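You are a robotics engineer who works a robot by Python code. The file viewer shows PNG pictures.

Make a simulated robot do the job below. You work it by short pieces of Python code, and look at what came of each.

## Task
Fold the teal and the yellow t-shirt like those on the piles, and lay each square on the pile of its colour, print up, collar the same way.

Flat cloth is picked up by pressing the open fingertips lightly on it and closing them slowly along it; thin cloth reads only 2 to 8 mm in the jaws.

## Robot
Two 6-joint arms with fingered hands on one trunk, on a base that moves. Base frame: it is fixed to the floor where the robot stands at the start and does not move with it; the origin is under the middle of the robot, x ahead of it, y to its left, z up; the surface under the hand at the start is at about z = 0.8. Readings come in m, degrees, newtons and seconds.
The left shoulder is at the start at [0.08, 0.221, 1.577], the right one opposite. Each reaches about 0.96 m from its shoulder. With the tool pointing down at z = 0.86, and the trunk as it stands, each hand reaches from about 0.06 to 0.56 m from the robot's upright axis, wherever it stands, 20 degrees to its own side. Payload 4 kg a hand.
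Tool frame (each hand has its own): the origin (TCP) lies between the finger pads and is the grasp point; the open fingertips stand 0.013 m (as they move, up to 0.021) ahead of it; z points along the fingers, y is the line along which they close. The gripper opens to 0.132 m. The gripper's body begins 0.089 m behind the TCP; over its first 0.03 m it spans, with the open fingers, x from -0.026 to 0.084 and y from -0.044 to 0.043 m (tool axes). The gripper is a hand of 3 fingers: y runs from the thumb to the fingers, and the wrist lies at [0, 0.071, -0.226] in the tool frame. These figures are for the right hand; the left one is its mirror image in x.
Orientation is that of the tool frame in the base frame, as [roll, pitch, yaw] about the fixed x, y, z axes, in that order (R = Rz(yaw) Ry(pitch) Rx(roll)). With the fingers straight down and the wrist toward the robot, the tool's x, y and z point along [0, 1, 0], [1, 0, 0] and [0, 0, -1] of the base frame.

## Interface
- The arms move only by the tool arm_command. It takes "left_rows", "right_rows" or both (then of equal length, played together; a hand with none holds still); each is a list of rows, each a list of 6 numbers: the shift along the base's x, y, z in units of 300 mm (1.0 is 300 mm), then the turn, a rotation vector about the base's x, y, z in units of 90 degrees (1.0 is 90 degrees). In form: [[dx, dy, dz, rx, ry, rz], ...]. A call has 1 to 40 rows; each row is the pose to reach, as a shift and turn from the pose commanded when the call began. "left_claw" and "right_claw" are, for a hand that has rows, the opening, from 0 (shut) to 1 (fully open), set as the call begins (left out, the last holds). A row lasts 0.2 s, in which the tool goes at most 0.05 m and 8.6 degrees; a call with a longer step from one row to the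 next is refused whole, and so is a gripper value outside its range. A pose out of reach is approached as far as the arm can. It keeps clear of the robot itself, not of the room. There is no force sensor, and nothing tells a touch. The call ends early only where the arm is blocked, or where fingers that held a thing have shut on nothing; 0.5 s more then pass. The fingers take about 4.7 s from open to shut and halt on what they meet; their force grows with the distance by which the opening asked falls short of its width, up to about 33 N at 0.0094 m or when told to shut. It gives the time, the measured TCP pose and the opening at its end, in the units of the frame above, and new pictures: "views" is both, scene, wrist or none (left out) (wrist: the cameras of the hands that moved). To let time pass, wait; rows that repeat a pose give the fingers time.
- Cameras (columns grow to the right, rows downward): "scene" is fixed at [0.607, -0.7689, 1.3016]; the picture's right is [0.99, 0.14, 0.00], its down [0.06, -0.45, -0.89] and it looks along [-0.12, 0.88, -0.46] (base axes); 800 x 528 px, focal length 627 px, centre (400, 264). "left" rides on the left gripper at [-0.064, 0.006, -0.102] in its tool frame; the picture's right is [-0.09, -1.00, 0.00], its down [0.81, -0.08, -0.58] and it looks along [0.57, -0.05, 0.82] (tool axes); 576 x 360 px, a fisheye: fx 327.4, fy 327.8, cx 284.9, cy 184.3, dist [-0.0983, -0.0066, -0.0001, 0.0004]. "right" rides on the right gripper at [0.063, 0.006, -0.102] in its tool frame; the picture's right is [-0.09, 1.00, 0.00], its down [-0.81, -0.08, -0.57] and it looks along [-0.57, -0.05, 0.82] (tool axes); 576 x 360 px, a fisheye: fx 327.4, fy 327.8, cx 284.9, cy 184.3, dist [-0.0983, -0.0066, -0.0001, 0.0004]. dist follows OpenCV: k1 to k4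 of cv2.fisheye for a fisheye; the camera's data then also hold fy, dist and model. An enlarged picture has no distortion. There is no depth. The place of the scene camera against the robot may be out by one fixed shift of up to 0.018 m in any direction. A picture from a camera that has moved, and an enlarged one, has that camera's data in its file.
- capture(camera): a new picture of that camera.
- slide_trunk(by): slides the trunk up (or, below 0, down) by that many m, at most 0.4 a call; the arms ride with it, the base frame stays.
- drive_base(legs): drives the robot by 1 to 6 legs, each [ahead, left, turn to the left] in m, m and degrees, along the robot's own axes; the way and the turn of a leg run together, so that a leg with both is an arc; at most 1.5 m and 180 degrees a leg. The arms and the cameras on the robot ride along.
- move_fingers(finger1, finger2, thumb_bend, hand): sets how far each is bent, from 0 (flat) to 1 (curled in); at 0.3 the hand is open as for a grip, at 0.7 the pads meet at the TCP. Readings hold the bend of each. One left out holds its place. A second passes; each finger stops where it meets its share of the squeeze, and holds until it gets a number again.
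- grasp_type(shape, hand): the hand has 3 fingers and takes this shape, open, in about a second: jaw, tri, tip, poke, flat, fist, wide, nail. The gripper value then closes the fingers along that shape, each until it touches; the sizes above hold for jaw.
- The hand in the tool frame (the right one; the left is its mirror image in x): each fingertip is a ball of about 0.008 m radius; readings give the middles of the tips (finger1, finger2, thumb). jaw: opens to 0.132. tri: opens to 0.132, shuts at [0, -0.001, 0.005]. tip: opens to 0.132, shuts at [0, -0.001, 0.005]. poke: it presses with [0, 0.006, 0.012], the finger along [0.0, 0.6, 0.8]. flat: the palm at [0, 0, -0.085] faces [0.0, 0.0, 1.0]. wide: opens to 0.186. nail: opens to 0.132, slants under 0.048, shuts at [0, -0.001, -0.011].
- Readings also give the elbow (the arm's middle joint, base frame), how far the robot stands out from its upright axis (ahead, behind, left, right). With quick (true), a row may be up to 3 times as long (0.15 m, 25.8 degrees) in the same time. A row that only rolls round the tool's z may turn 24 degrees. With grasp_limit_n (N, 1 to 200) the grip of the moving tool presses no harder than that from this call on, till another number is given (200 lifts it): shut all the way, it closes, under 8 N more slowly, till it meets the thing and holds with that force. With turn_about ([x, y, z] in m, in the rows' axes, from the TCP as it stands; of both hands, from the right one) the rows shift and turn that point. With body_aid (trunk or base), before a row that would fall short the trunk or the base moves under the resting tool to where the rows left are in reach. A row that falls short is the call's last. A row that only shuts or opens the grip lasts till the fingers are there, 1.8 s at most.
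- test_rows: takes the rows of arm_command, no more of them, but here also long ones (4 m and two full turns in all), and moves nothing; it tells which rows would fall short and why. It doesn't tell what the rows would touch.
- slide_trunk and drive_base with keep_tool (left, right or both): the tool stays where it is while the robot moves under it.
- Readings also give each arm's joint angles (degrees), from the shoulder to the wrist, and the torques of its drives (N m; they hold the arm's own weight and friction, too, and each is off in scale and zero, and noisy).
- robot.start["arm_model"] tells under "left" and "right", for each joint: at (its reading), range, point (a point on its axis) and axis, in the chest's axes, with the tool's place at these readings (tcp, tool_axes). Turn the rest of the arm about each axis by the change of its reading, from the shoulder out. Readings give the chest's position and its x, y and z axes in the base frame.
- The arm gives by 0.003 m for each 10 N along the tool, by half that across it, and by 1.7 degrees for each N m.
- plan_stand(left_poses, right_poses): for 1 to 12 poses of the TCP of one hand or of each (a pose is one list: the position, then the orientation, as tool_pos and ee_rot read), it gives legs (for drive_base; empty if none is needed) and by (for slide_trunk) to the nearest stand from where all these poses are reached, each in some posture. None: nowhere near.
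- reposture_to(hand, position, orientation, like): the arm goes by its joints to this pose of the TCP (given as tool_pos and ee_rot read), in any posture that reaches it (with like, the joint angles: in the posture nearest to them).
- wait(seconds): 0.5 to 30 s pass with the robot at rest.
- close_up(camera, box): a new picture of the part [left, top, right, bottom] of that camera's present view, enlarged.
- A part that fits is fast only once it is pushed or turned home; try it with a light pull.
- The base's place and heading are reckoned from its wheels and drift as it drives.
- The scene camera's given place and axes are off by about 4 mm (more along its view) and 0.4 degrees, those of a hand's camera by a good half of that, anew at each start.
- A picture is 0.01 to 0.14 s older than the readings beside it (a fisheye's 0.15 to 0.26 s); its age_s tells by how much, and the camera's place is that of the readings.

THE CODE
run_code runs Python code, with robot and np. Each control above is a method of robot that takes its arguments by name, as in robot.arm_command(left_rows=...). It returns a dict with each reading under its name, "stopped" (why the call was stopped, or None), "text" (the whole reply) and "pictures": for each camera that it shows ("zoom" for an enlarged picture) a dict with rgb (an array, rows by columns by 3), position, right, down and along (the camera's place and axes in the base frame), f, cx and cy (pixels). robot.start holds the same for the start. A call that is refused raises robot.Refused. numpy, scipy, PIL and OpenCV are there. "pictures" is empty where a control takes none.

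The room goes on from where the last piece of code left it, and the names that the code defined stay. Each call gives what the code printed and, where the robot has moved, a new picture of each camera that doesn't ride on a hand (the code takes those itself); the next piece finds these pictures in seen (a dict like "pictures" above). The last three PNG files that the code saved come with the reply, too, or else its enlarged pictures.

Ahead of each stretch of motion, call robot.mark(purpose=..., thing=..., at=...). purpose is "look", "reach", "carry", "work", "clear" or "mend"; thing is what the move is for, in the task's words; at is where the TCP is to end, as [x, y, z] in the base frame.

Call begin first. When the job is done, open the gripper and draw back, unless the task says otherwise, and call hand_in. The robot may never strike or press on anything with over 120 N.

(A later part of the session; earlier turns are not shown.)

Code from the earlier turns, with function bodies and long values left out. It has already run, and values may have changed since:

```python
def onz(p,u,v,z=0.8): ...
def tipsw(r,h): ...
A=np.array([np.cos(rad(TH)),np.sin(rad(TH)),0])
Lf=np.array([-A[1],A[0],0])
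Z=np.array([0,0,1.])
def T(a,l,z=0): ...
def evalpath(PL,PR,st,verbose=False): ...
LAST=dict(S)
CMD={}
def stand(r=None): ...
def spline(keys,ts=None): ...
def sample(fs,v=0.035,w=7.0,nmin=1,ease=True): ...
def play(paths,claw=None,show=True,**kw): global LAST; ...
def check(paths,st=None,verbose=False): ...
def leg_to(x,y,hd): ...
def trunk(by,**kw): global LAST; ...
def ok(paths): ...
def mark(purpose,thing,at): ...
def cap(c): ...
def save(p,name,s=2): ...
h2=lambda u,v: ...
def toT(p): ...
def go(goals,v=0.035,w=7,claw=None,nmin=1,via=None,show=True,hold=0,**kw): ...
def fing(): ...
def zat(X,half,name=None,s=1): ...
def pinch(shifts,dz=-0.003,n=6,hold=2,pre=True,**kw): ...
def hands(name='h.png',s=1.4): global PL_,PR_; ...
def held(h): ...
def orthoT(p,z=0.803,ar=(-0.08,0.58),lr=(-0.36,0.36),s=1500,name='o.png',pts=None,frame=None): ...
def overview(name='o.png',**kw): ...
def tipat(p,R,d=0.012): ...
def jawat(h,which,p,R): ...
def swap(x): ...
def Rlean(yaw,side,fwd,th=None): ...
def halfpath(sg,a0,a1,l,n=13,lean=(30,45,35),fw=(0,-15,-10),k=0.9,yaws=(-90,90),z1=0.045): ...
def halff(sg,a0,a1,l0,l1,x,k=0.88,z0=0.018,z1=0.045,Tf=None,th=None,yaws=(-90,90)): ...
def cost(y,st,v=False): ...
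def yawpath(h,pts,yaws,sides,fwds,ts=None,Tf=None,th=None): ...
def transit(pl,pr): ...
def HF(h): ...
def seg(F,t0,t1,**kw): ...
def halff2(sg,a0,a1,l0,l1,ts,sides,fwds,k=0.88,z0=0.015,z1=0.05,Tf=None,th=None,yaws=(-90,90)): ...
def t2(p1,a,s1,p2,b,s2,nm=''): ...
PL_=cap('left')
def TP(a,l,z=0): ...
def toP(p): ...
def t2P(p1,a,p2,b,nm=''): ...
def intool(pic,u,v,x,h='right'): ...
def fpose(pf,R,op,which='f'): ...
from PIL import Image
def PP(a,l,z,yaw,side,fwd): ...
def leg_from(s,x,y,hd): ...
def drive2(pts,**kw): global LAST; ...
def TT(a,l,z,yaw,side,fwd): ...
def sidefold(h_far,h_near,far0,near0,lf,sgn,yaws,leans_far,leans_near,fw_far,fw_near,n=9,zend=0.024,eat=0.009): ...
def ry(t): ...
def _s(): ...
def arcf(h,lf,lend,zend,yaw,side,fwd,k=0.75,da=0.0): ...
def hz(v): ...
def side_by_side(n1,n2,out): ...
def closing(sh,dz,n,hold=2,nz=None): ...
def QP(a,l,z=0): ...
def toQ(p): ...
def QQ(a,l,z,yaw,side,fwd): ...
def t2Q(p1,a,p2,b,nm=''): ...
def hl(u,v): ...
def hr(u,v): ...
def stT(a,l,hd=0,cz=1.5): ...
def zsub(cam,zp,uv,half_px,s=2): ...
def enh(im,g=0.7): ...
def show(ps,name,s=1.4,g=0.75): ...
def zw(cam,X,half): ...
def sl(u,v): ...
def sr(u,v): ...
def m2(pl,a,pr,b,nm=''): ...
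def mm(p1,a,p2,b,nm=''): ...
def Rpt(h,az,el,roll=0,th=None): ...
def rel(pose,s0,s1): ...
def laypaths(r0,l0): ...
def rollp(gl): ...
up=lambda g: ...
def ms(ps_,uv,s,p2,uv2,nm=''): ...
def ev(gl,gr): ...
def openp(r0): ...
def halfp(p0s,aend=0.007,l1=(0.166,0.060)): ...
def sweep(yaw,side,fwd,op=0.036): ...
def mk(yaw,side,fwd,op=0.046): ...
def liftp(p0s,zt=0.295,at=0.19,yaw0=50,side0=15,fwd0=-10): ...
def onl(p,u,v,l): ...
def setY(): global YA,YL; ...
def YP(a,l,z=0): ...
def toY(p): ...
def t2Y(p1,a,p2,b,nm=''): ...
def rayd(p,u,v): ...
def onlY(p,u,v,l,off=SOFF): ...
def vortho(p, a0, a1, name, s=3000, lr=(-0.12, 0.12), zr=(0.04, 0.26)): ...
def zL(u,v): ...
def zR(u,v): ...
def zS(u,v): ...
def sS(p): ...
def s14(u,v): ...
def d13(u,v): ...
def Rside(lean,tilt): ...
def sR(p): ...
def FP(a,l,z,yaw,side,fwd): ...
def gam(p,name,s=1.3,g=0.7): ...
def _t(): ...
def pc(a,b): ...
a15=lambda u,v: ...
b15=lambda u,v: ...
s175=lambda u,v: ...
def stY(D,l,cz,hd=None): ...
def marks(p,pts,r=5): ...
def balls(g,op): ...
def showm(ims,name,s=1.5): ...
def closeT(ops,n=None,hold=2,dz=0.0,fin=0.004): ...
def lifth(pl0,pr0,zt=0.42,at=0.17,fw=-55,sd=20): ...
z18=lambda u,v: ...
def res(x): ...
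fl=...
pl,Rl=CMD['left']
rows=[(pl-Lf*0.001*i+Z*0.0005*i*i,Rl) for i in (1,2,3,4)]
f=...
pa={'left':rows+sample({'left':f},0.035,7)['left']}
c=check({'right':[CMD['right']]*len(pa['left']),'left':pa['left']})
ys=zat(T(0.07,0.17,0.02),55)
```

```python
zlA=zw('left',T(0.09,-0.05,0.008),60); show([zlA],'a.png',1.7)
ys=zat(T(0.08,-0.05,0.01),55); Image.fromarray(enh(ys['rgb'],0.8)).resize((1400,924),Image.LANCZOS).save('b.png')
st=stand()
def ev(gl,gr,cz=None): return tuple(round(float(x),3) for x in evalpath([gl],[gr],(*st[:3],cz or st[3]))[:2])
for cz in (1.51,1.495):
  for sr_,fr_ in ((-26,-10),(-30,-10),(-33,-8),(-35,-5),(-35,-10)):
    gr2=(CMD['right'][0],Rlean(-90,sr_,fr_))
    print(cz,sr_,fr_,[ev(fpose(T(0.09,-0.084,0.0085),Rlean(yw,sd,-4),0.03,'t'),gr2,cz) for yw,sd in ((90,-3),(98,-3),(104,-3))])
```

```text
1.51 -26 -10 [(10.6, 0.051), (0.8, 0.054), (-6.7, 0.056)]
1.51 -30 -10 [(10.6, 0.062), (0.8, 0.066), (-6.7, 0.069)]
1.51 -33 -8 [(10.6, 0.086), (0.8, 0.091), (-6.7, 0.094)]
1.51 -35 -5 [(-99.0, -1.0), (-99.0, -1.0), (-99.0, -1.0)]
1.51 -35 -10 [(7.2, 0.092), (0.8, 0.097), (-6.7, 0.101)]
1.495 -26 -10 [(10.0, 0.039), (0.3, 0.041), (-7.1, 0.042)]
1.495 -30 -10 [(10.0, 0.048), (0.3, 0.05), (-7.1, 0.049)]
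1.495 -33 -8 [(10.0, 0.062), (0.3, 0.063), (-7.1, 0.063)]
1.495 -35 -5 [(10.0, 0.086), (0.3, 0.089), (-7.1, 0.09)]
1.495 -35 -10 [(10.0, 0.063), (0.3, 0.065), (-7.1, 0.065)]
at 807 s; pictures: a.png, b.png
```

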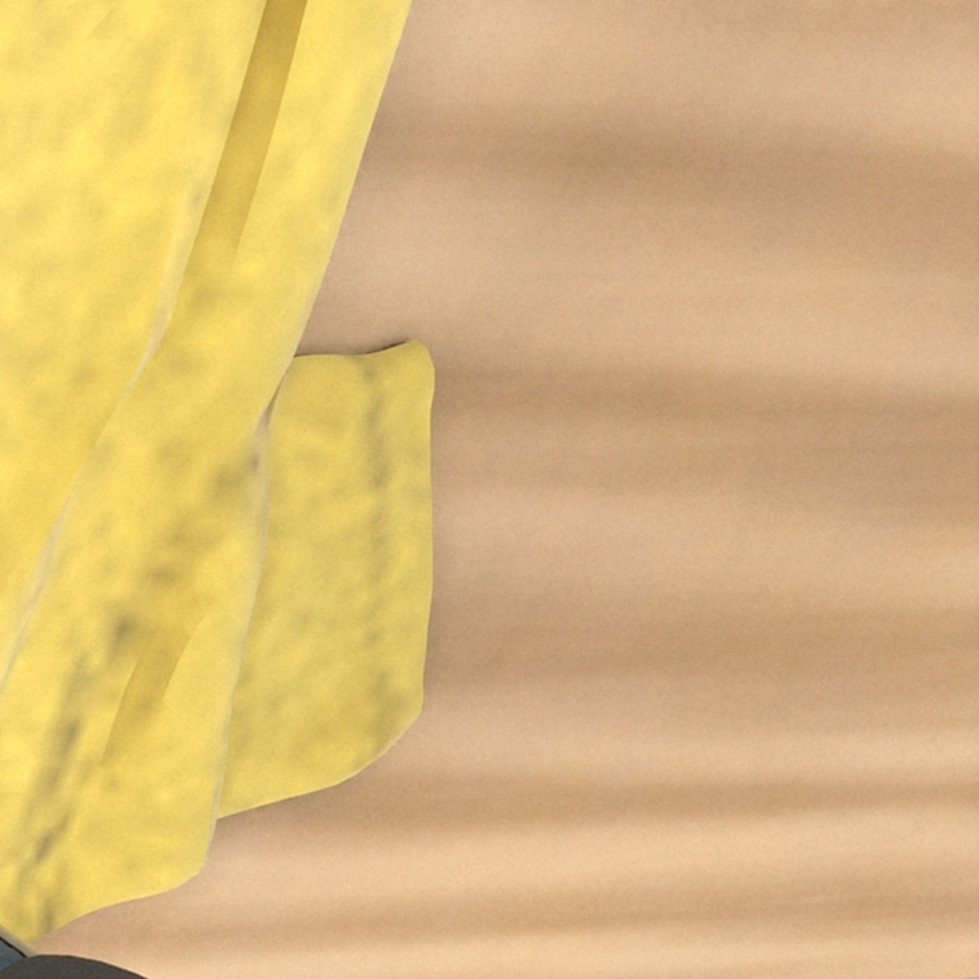

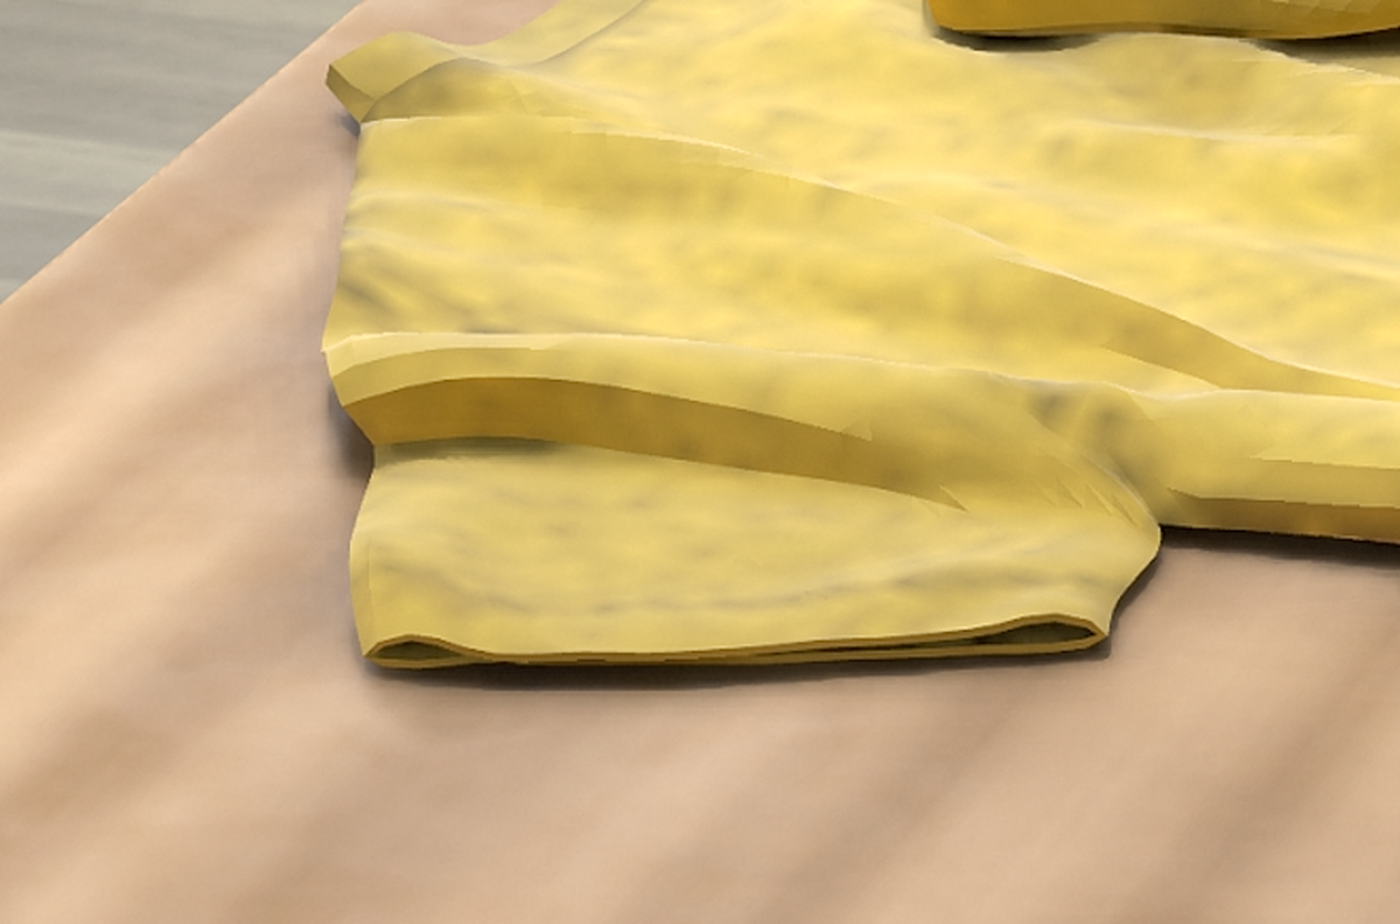

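```python
z17=lambda u,v:(u/1.7,v/1.7)
c1=ms(sS(ys),(366,657),1.75,zlA,z17(400,735),'cuff top corner')
c2=ms(sS(ys),(1108,635),1.75,zlA,z17(414,341),'cuff underarm corner')
for uv in ((422,712),(432,540),(434,380),(245,620)): print(uv,toT(onz(zlA,*z17(*uv),0.806)))
RL=Rlean(93,-3,-4); gl=fpose(T(0.088,-0.088,0.0085),RL,0.03,'t'); gr2=(CMD['right'][0],Rlean(-90,-32,-9))
pa=sample({'right':spline([CMD['right'],gr2,gr2],[0,0.4,1]),'left':spline([CMD['left'],TT(0.086,0.02,0.09,90,4,-7),(gl[0]+0.03*Z,Rlean(92,0,-4))],[0,0.55,1])},0.03,6)
c=check(pa); print(c); assert c[0]>2 and c[1]>0.025 and ok(pa)
mark('reach','yellow t-shirt: right cuff',gl[0])
play(pa); print(held('right'))
zlA=zw('left',T(0.09,-0.065,0.005),140); showm([marks(zlA,balls(gl,0.03))],'a.png',1.7)
```

```text
cuff top corner [ 0.0507 -0.0955  0.0061] [0.0023 0.0023]
cuff underarm corner [ 0.1439 -0.0573  0.0053] [0.0018 0.0018]
(422, 712) [ 0.0592 -0.0976  0.006 ]
(432, 540) [ 0.103  -0.0803  0.006 ]
(434, 380) [ 0.1379 -0.0645  0.006 ]
(245, 620) [ 0.0844 -0.0357  0.006 ]
(np.float64(8.3), np.float64(0.067), np.float64(7.7))
t 810.3 stopped None base [0.0695, 0.4347, -8.1] chest z 1.5101
  left [0.3312, 0.208, 0.8443] [-179.8, 4.1, 173.7] w 0.0304 err mm [-1.0, 0.1, 0.6] 0.1 q [-60.1, 1.9, 0.0, 83.2, 19.9, -48.8, 142.0]
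  right [0.6242, 0.2371, 0.8243] [-147.7, -8.6, -10.7] w 0.0 err mm [-0.8, -0.1, 0.3] 0.1 q [9.1, 27.6, 0.0, 29.4, 73.3, -83.6, 48.2]
0.0072
at 810 s; pictures: scene, a.png
```

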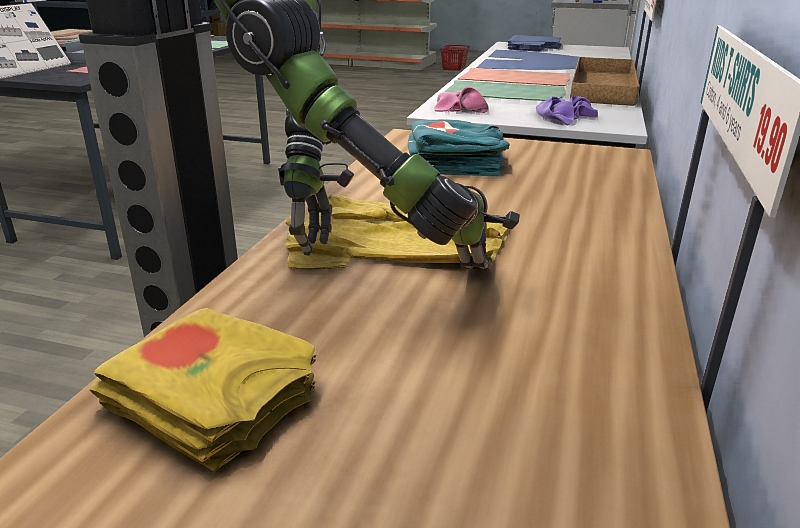

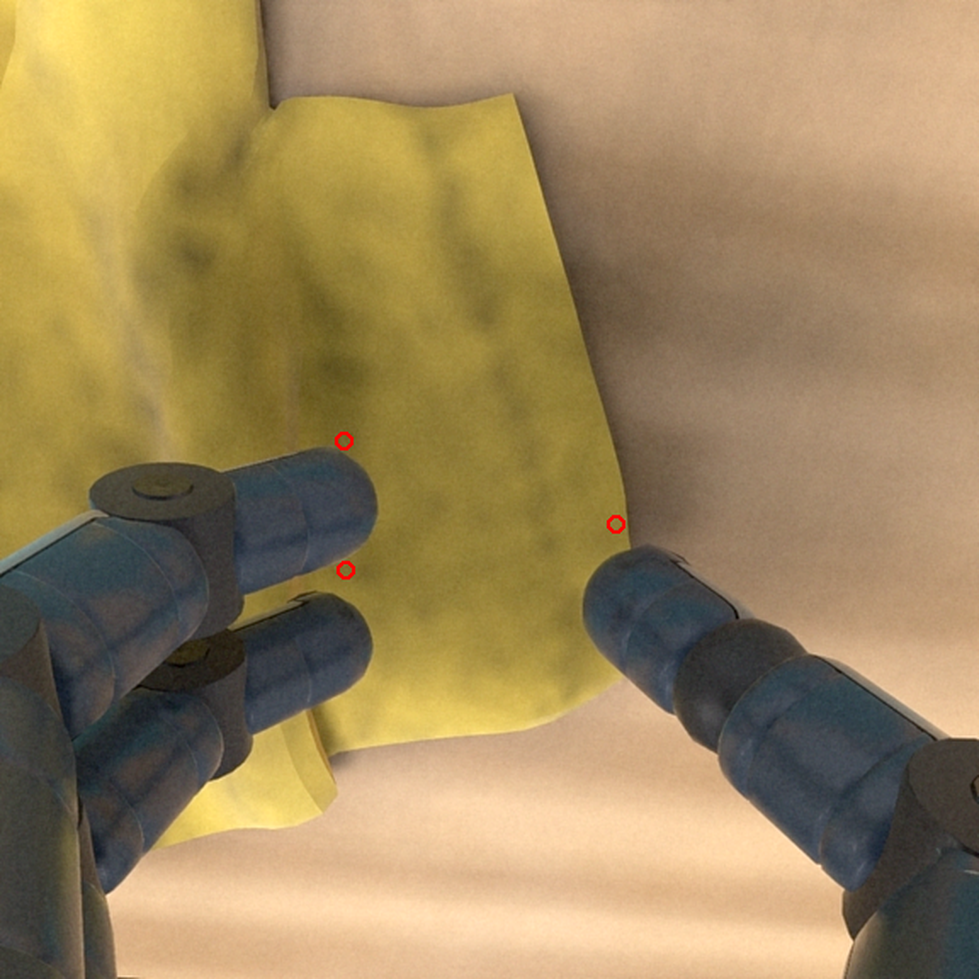

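```python
gl=fpose(T(0.087,-0.1025,0.0085),RL,0.03,'t')
go({'left':(gl[0]-0.0005*Z,RL)},via={'left':[(gl[0]+0.016*Z,RL)]},v=0.016,show=False); print([toT(x) for x in tipsw(LAST,'left')])
closing({'left':0.015*hz(RL[:,1])},-0.0015,6,hold=2,nz=2)
print(held('left'),held('right'),toT(CMD['left'][0]))
zlA=zw('left',CMD['left'][0],120); show([zlA],'a.png',1.5)
def rfold():
    fl=yawpath('left',[CMD['left'][0],T(0.088,-0.092,0.05),T(0.087,-0.052,0.105),T(0.085,0.03,0.132),T(0.083,0.115,0.105),T(0.082,0.160,0.048)],[93,91,90,89,88,88],[-3,-4,2,14,28,40],[-4,-5,-6,-7,-8,-8],ts=[0,0.13,0.32,0.56,0.8,1])
    fr=yawpath('right',[CMD['right'][0],T(0.371,0.002,0.036),T(0.37,0.012,0.05),T(0.369,0.04,0.058),T(0.369,0.068,0.046),T(0.369,0.082,0.026)],[-90]*6,[-32,-32,-27,-12,6,16],[-9,-9,-10,-12,-14,-16],ts=[0,0.13,0.32,0.56,0.8,1])
    return sample({'left':fl,'right':fr},0.026,6)
pa=rfold(); print(len(pa['left']),check(pa),ok(pa))
```

```text
[array([ 0.0952, -0.057 ,  0.0126]), array([ 0.0725, -0.0577,  0.0113]), array([ 0.0862, -0.1035,  0.0107])]
t 813.7 stopped None base [0.0695, 0.4347, -8.1] chest z 1.5101
  left [0.3298, 0.2069, 0.8155] [177.5, 4.2, 174.6] w 0.0 err mm [-0.7, -1.7, 3.8] 0.3 q [-61.3, 4.5, 0.0, 75.7, 17.5, -45.6, 144.1]
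  right [0.6243, 0.2375, 0.8245] [-147.7, -8.6, -10.7] w 0.0 err mm [-0.7, 0.3, 0.5] 0.1 q [9.1, 27.7, 0.0, 29.2, 73.3, -83.5, 48.2]
0.0121 0.0072 [ 0.0846 -0.0638  0.0117]
16 (np.float64(5.2), np.float64(0.011), np.float64(12.2)) True
at 814 s; pictures: scene, a.png
```

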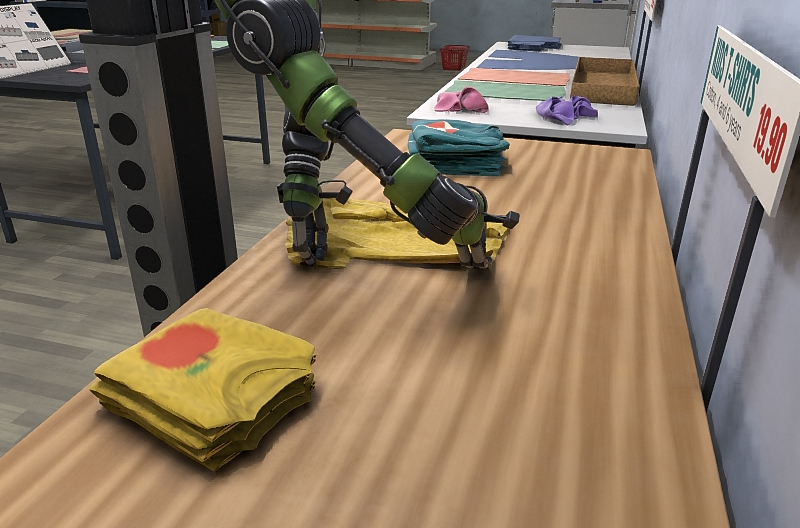

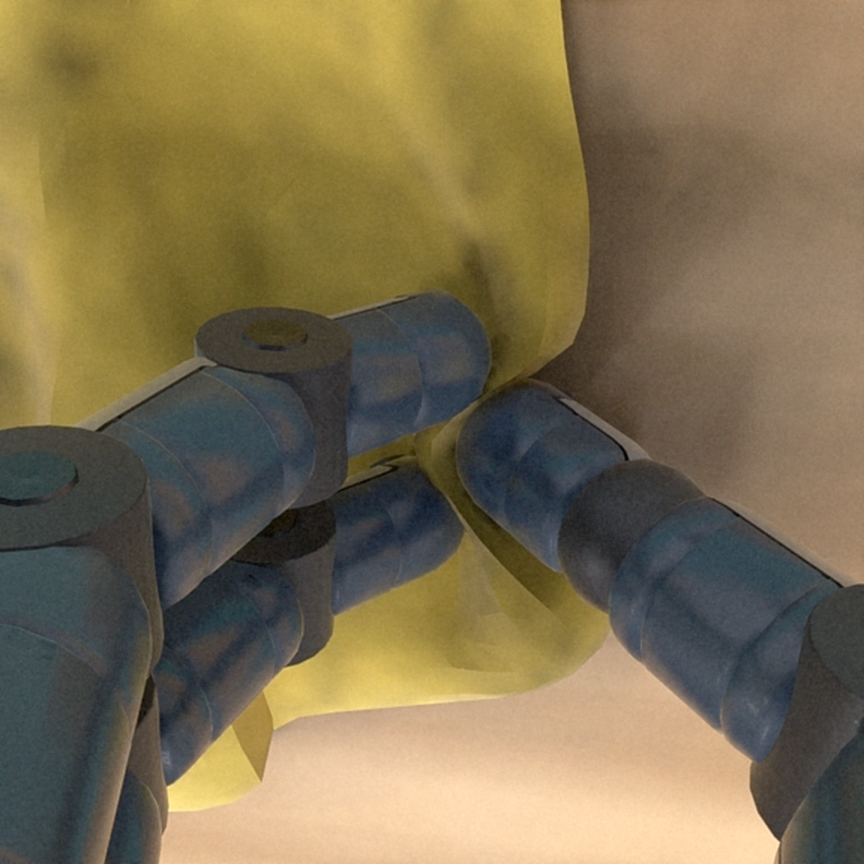

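```python
def rfold(ls,rs,rf):
    fl=yawpath('left',[CMD['left'][0],T(0.087,-0.084,0.05),T(0.086,-0.047,0.10),T(0.085,0.03,0.125),T(0.083,0.11,0.10),T(0.082,0.152,0.048)],[93,91,90,89,88,88],ls,[-4,-5,-6,-7,-8,-8],ts=[0,0.13,0.32,0.56,0.8,1])
    fr=yawpath('right',[CMD['right'][0],T(0.371,0.002,0.036),T(0.37,0.010,0.05),T(0.369,0.036,0.058),T(0.369,0.066,0.046),T(0.369,0.082,0.026)],[-90]*6,rs,rf,ts=[0,0.13,0.32,0.56,0.8,1])
    return sample({'left':fl,'right':fr},0.026,6)
pa=rfold([-3,0,10,22,33,42],[-32,-34,-32,-18,0,12],[-9,-8,-8,-10,-13,-15]); c=check(pa); print(len(pa['left']),c); assert c[0]>2 and c[1]>0.025 and ok(pa)
mark('work','yellow t-shirt: fold the right side in',pa['left'][-1][0])
k=6
play({h:pa[h][:k] for h in pa}); print(held('left'),held('right'),toT(CMD['left'][0]))
ys=zat(T(0.17,0.08,0.04),140); Image.fromarray(enh(ys['rgb'],0.7)).resize((1600,1056),Image.LANCZOS).save('a.png')
hands()
```

```text
15 (np.float64(6.4), np.float64(0.047), np.float64(10.8))
t 815.7 stopped None base [0.0695, 0.4347, -8.1] chest z 1.5101
  left [0.3366, 0.2472, 0.9131] [-165.9, 6.4, 172.2] w 0.0 err mm [-0.6, -0.8, 1.0] 0.1 q [-52.3, -11.1, 0.0, 103.9, 35.7, -49.2, 126.3]
  right [0.6236, 0.2476, 0.854] [-150.8, -8.0, -10.3] w 0.0 err mm [-0.4, 0.2, 0.2] 0.2 q [6.9, 19.7, 0.0, 50.1, 70.1, -84.4, 61.8]
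0.0106 0.0072 [ 0.0857 -0.0239  0.1121]
at 816 s; pictures: scene, a.png, h.png
```

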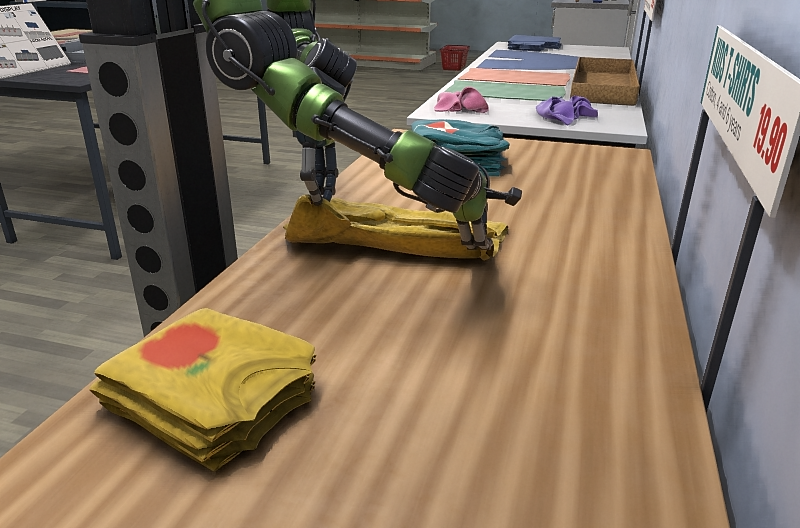

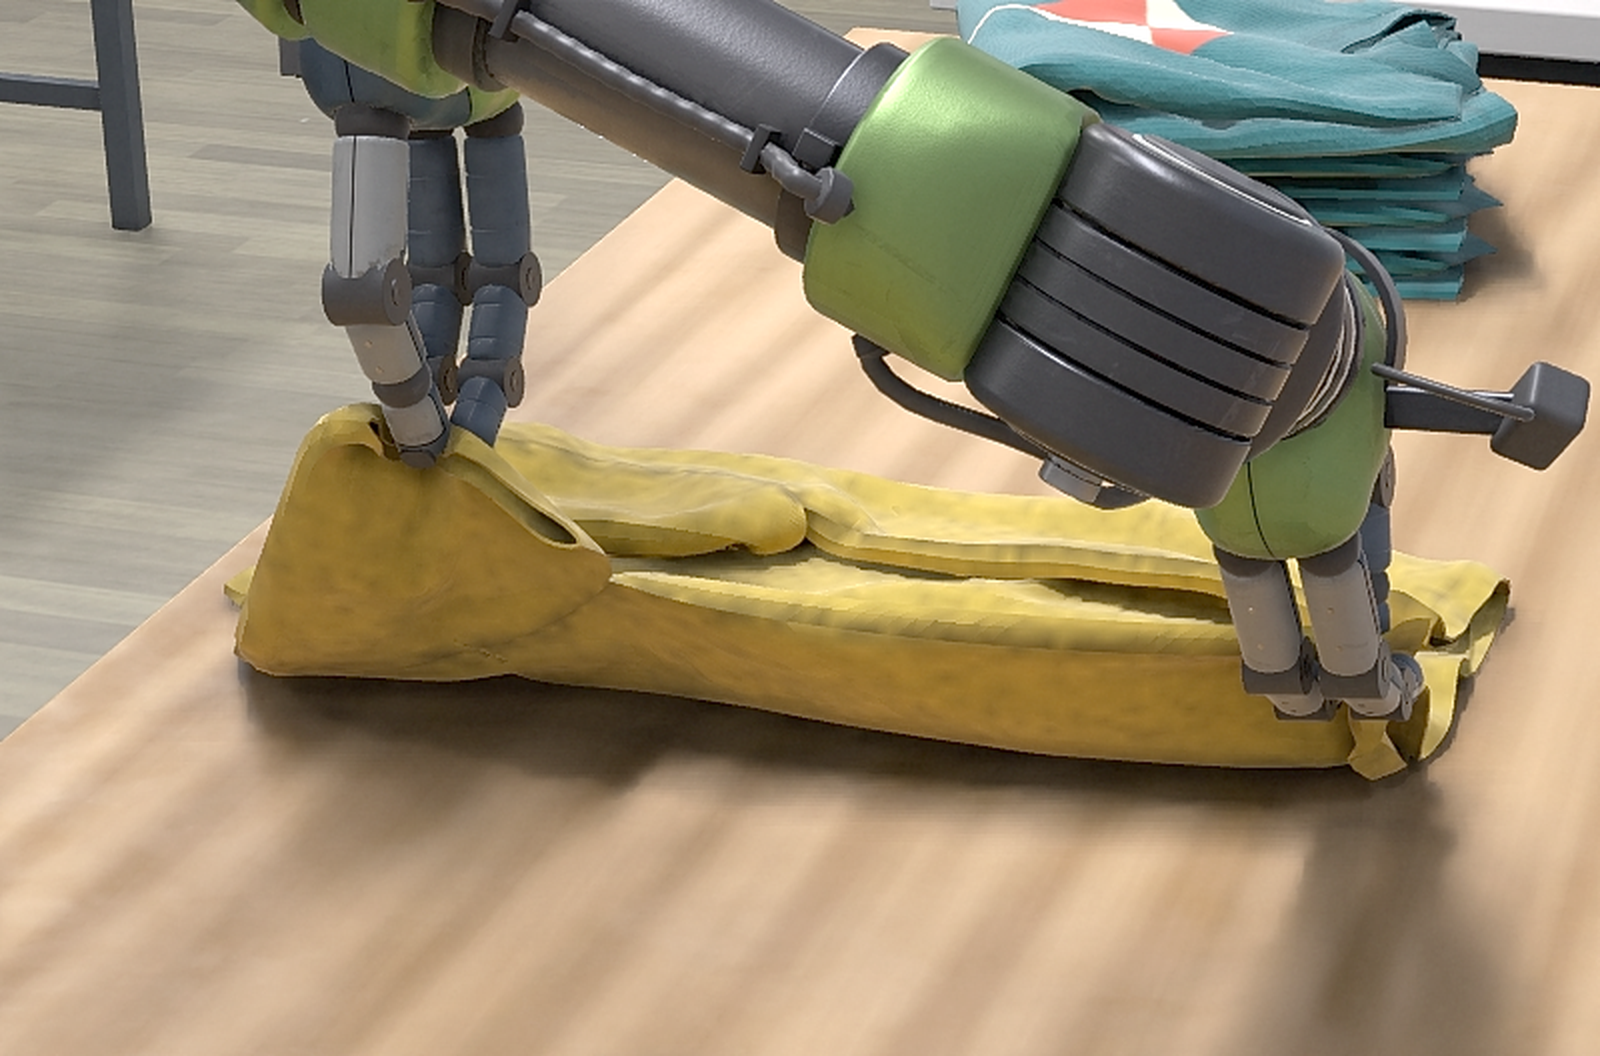

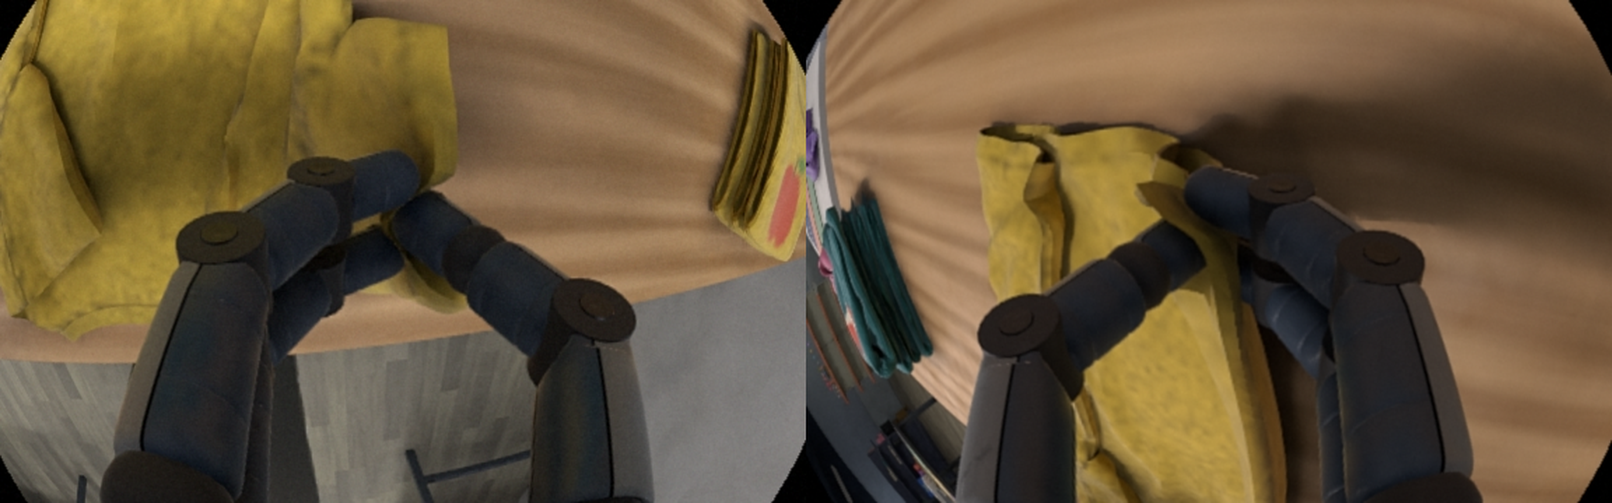

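```python
for uv in ((245,665),(500,678),(800,727),(1100,760),(1340,768)): print(uv,toT(onz(sS(ys),uv[0]/2,uv[1]/2,0.808)))
play({h:pa[h][k:] for h in pa}); print(held('left'),held('right'),toT(CMD['left'][0]))
ys=zat(T(0.17,0.10,0.02),135); Image.fromarray(enh(ys['rgb'],0.7)).resize((1600,1056),Image.LANCZOS).save('a.png')
hands()
I1=orthoT(PL_,0.81,(-0.08,0.24),(-0.04,0.28),2000,None); I2=orthoT(PR_,0.81,(0.12,0.44),(-0.04,0.28),2000,None); I3=orthoT(sS(ys),0.806,(-0.08,0.44),(-0.04,0.28),1231,None)
Image.fromarray(np.hstack([np.array(I1),np.array(I2),np.array(I3)[:640]])).save('b.png')
```

```text
(245, 665) [-0.0038  0.0063  0.008 ]
(500, 678) [0.0811 0.0213 0.008 ]
(800, 727) [0.1871 0.0147 0.008 ]
(1100, 760) [0.2849 0.0194 0.008 ]
(1340, 768) [0.3584 0.0357 0.008 ]
t 818.9 stopped None base [0.0695, 0.4347, -8.1] chest z 1.5101
  left [0.3584, 0.4224, 0.8483] [-138.0, 8.7, 173.1] w 0.0 err mm [-0.6, -0.1, 0.3] 0.1 q [3.2, -22.0, 0.0, 86.7, 82.4, -87.4, 56.0]
  right [0.6324, 0.3122, 0.8267] [167.8, -15.0, -6.6] w 0.0 err mm [-0.5, 0.4, 0.7] 0.2 q [-19.6, 15.2, 0.0, 63.7, 25.8, -58.6, 94.8]
0.0106 0.0072 [0.082 0.152 0.048]
at 819 s; pictures: scene, a.png, h.png, b.png
```

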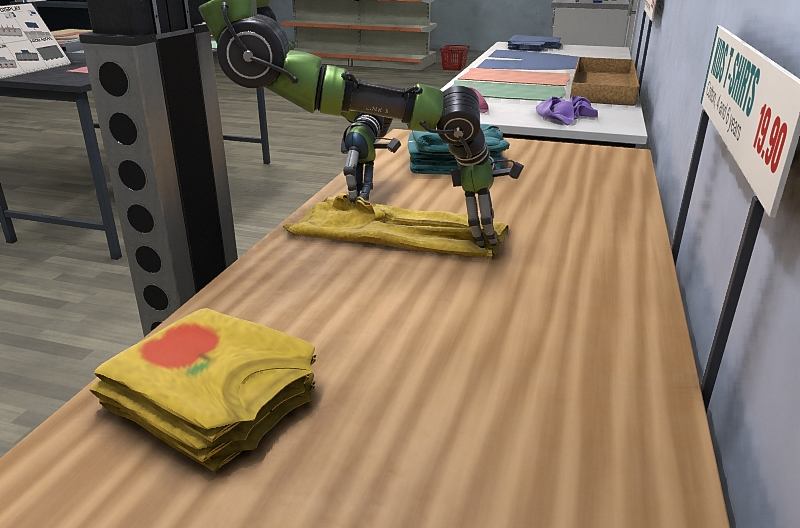

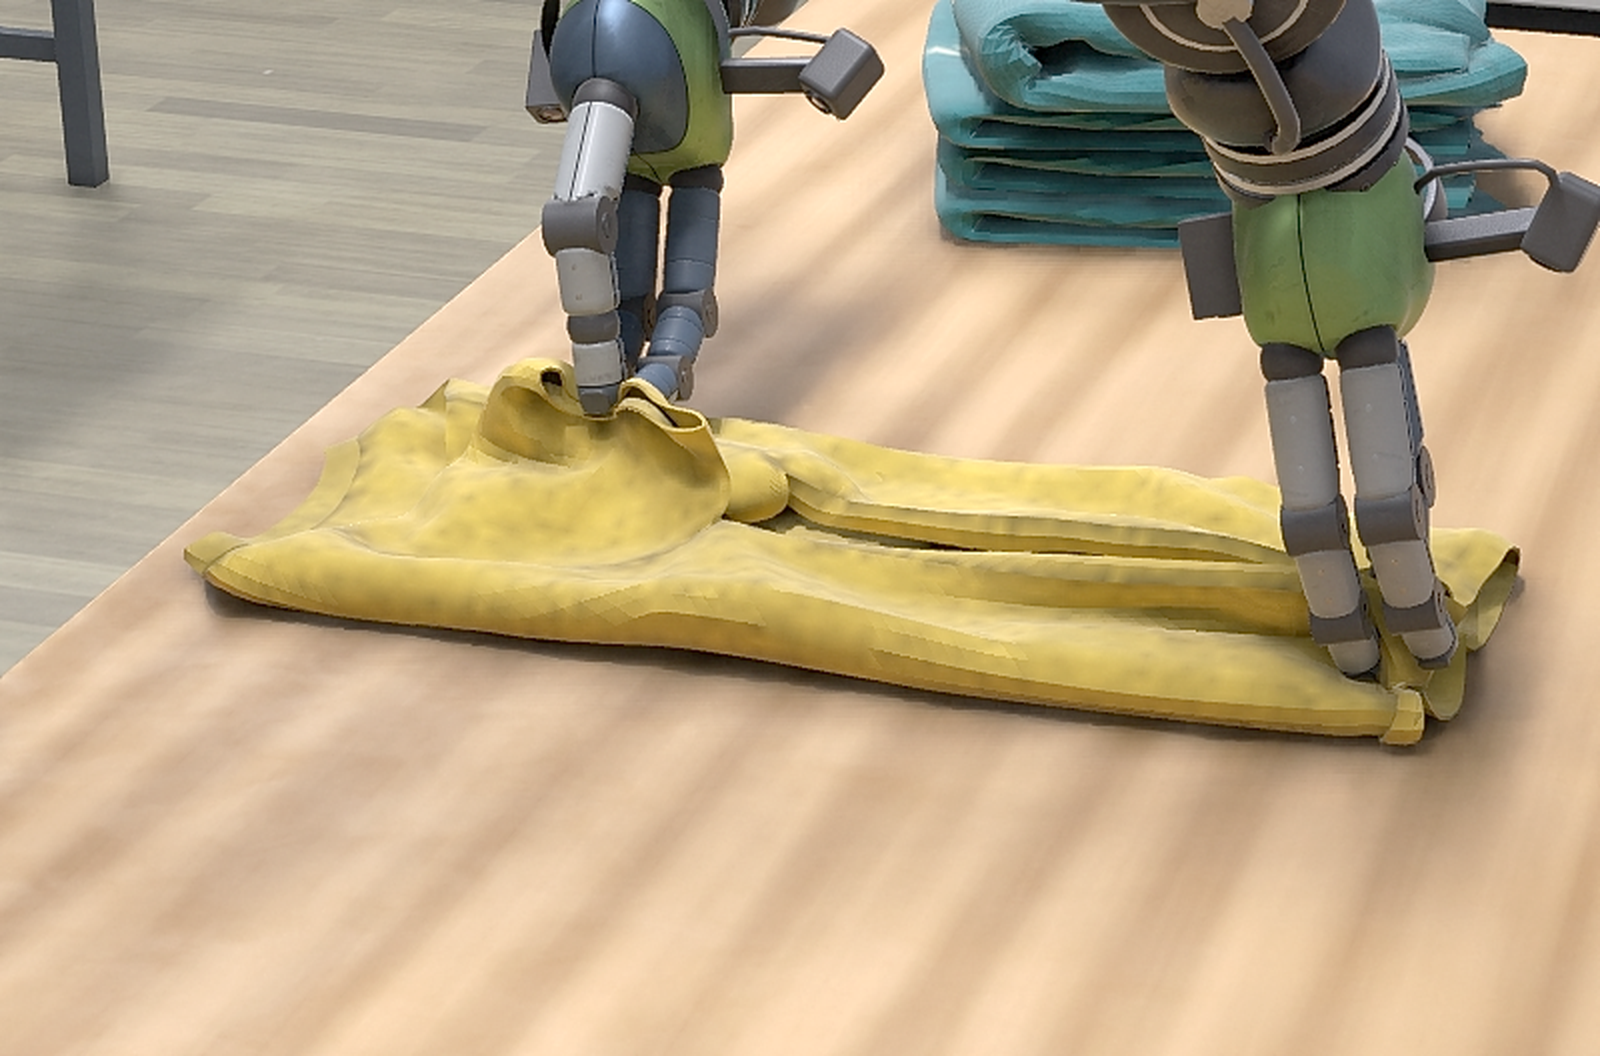

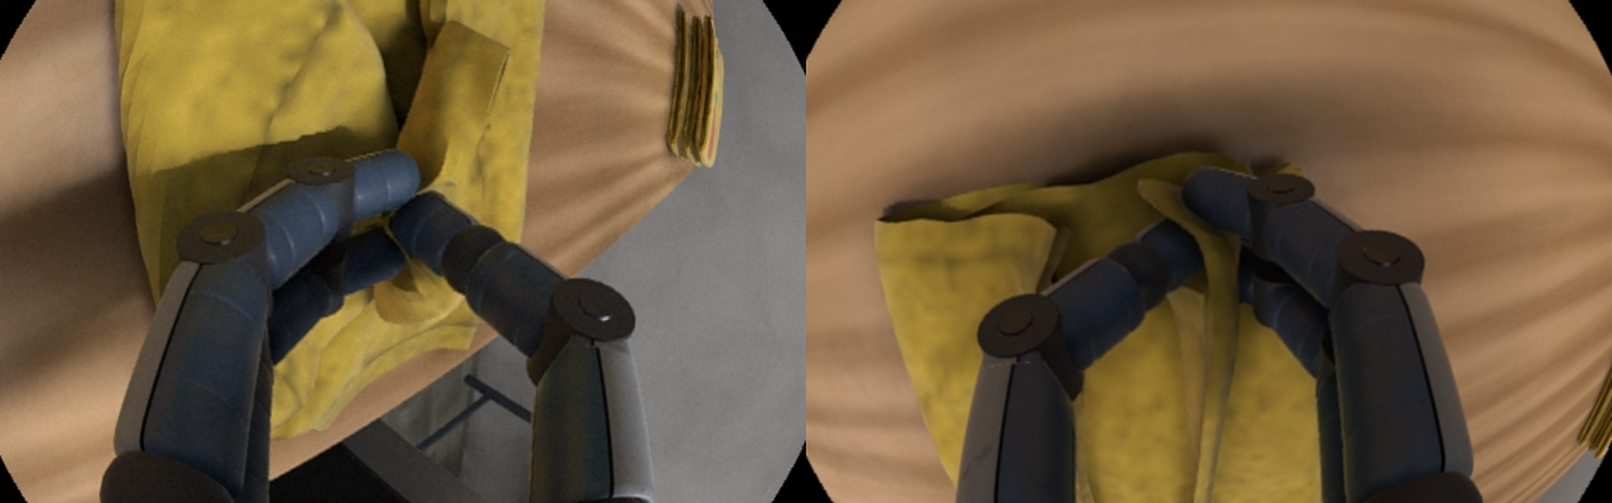

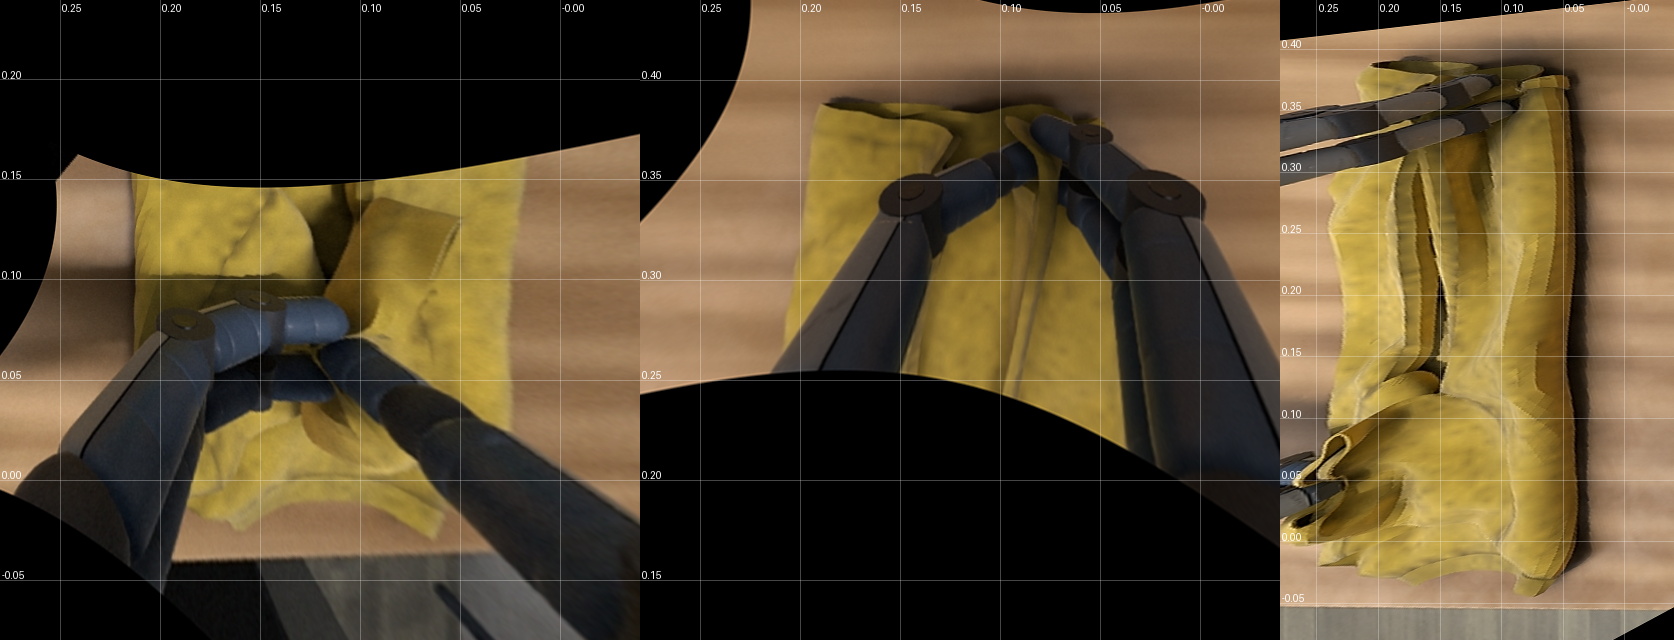

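```python
go({'left':TT(0.083,0.156,0.041,88,48,-8)},v=0.008,w=5,nmin=2,show=False)
def _t():
    pl,Rl=CMD['left']; pr,Rr=CMD['right']
    rel={'left':[(pl+Lf*d+Z*z,Rlean(88,s,-8)) for d,z,s in ((0.003,0,48),(0.010,0,47),(0.019,0,45),(0.028,0.001,42),(0.037,0.003,39),(0.045,0.008,36))],
         'right':[(pr+Lf*d+Z*z,Rlean(-90,s,-15)) for d,z,s in ((0.002,0.001,9),(0.007,0.003,5),(0.014,0.005,0),(0.022,0.007,-4),(0.030,0.009,-7),(0.036,0.014,-9))]}
    a=rel['left'][-1][0]; b=rel['right'][-1][0]
    fl=yawpath('left',[a,a+Lf*0.006+Z*0.035+A*0.008,T(0.135,0.20,0.13),T(0.19,0.195,0.15)],[88,86,80,76],[36,28,18,15],[-8,-10,-14,-15],ts=[0,0.25,0.68,1])
    fr=yawpath('right',[b,b+Z*0.028,T(0.364,0.075,0.095),T(0.36,0.05,0.10)],[-90,-88,-76,-68],[-9,-10,-12,-13],[-15,-15,-13,-11],ts=[0,0.25,0.68,1])
    pa=sample({'left':fl,'right':fr},0.035,7)
    return {h:rel[h]+pa[h] for h in pa}
pa=_t(); c=check(pa); print(len(pa['left']),c); assert c[0]>2 and c[1]>0.025 and ok(pa)
mark('reach','yellow t-shirt: hem',T(0.37,0.06,0.016))
play(pa,claw={'left':0.024,'right':0.024})
ys=zat(T(0.17,0.10,0.02),135); Image.fromarray(enh(ys['rgb'],0.7)).resize((1600,1056),Image.LANCZOS).save('a.png')
hands()
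I1=orthoT(PL_,0.812,(-0.08,0.24),(-0.02,0.26),2400,None); I2=orthoT(PR_,0.81,(0.12,0.44),(-0.02,0.26),2400,None)
Image.fromarray(np.hstack([np.array(I1),np.array(I2)])).save('b.png')
```

```text
12 (np.float64(22.0), np.float64(0.141), np.float64(9.3))
t 823.0 stopped None base [0.0695, 0.4347, -8.1] chest z 1.5101
  left [0.4718, 0.4485, 0.9505] [-168.8, 18.1, 159.7] w 0.0247 err mm [-0.3, -1.0, 0.5] 0.3 q [-5.4, -15.5, 0.0, 113.5, 52.8, -89.0, 77.8]
  right [0.6183, 0.2811, 0.9007] [-171.9, -15.0, 12.7] w 0.0224 err mm [-1.1, -0.4, 0.7] 0.1 q [-3.8, 14.6, 0.0, 73.6, 49.7, -91.7, 66.2]
at 823 s; pictures: scene, a.png, h.png, b.png
```

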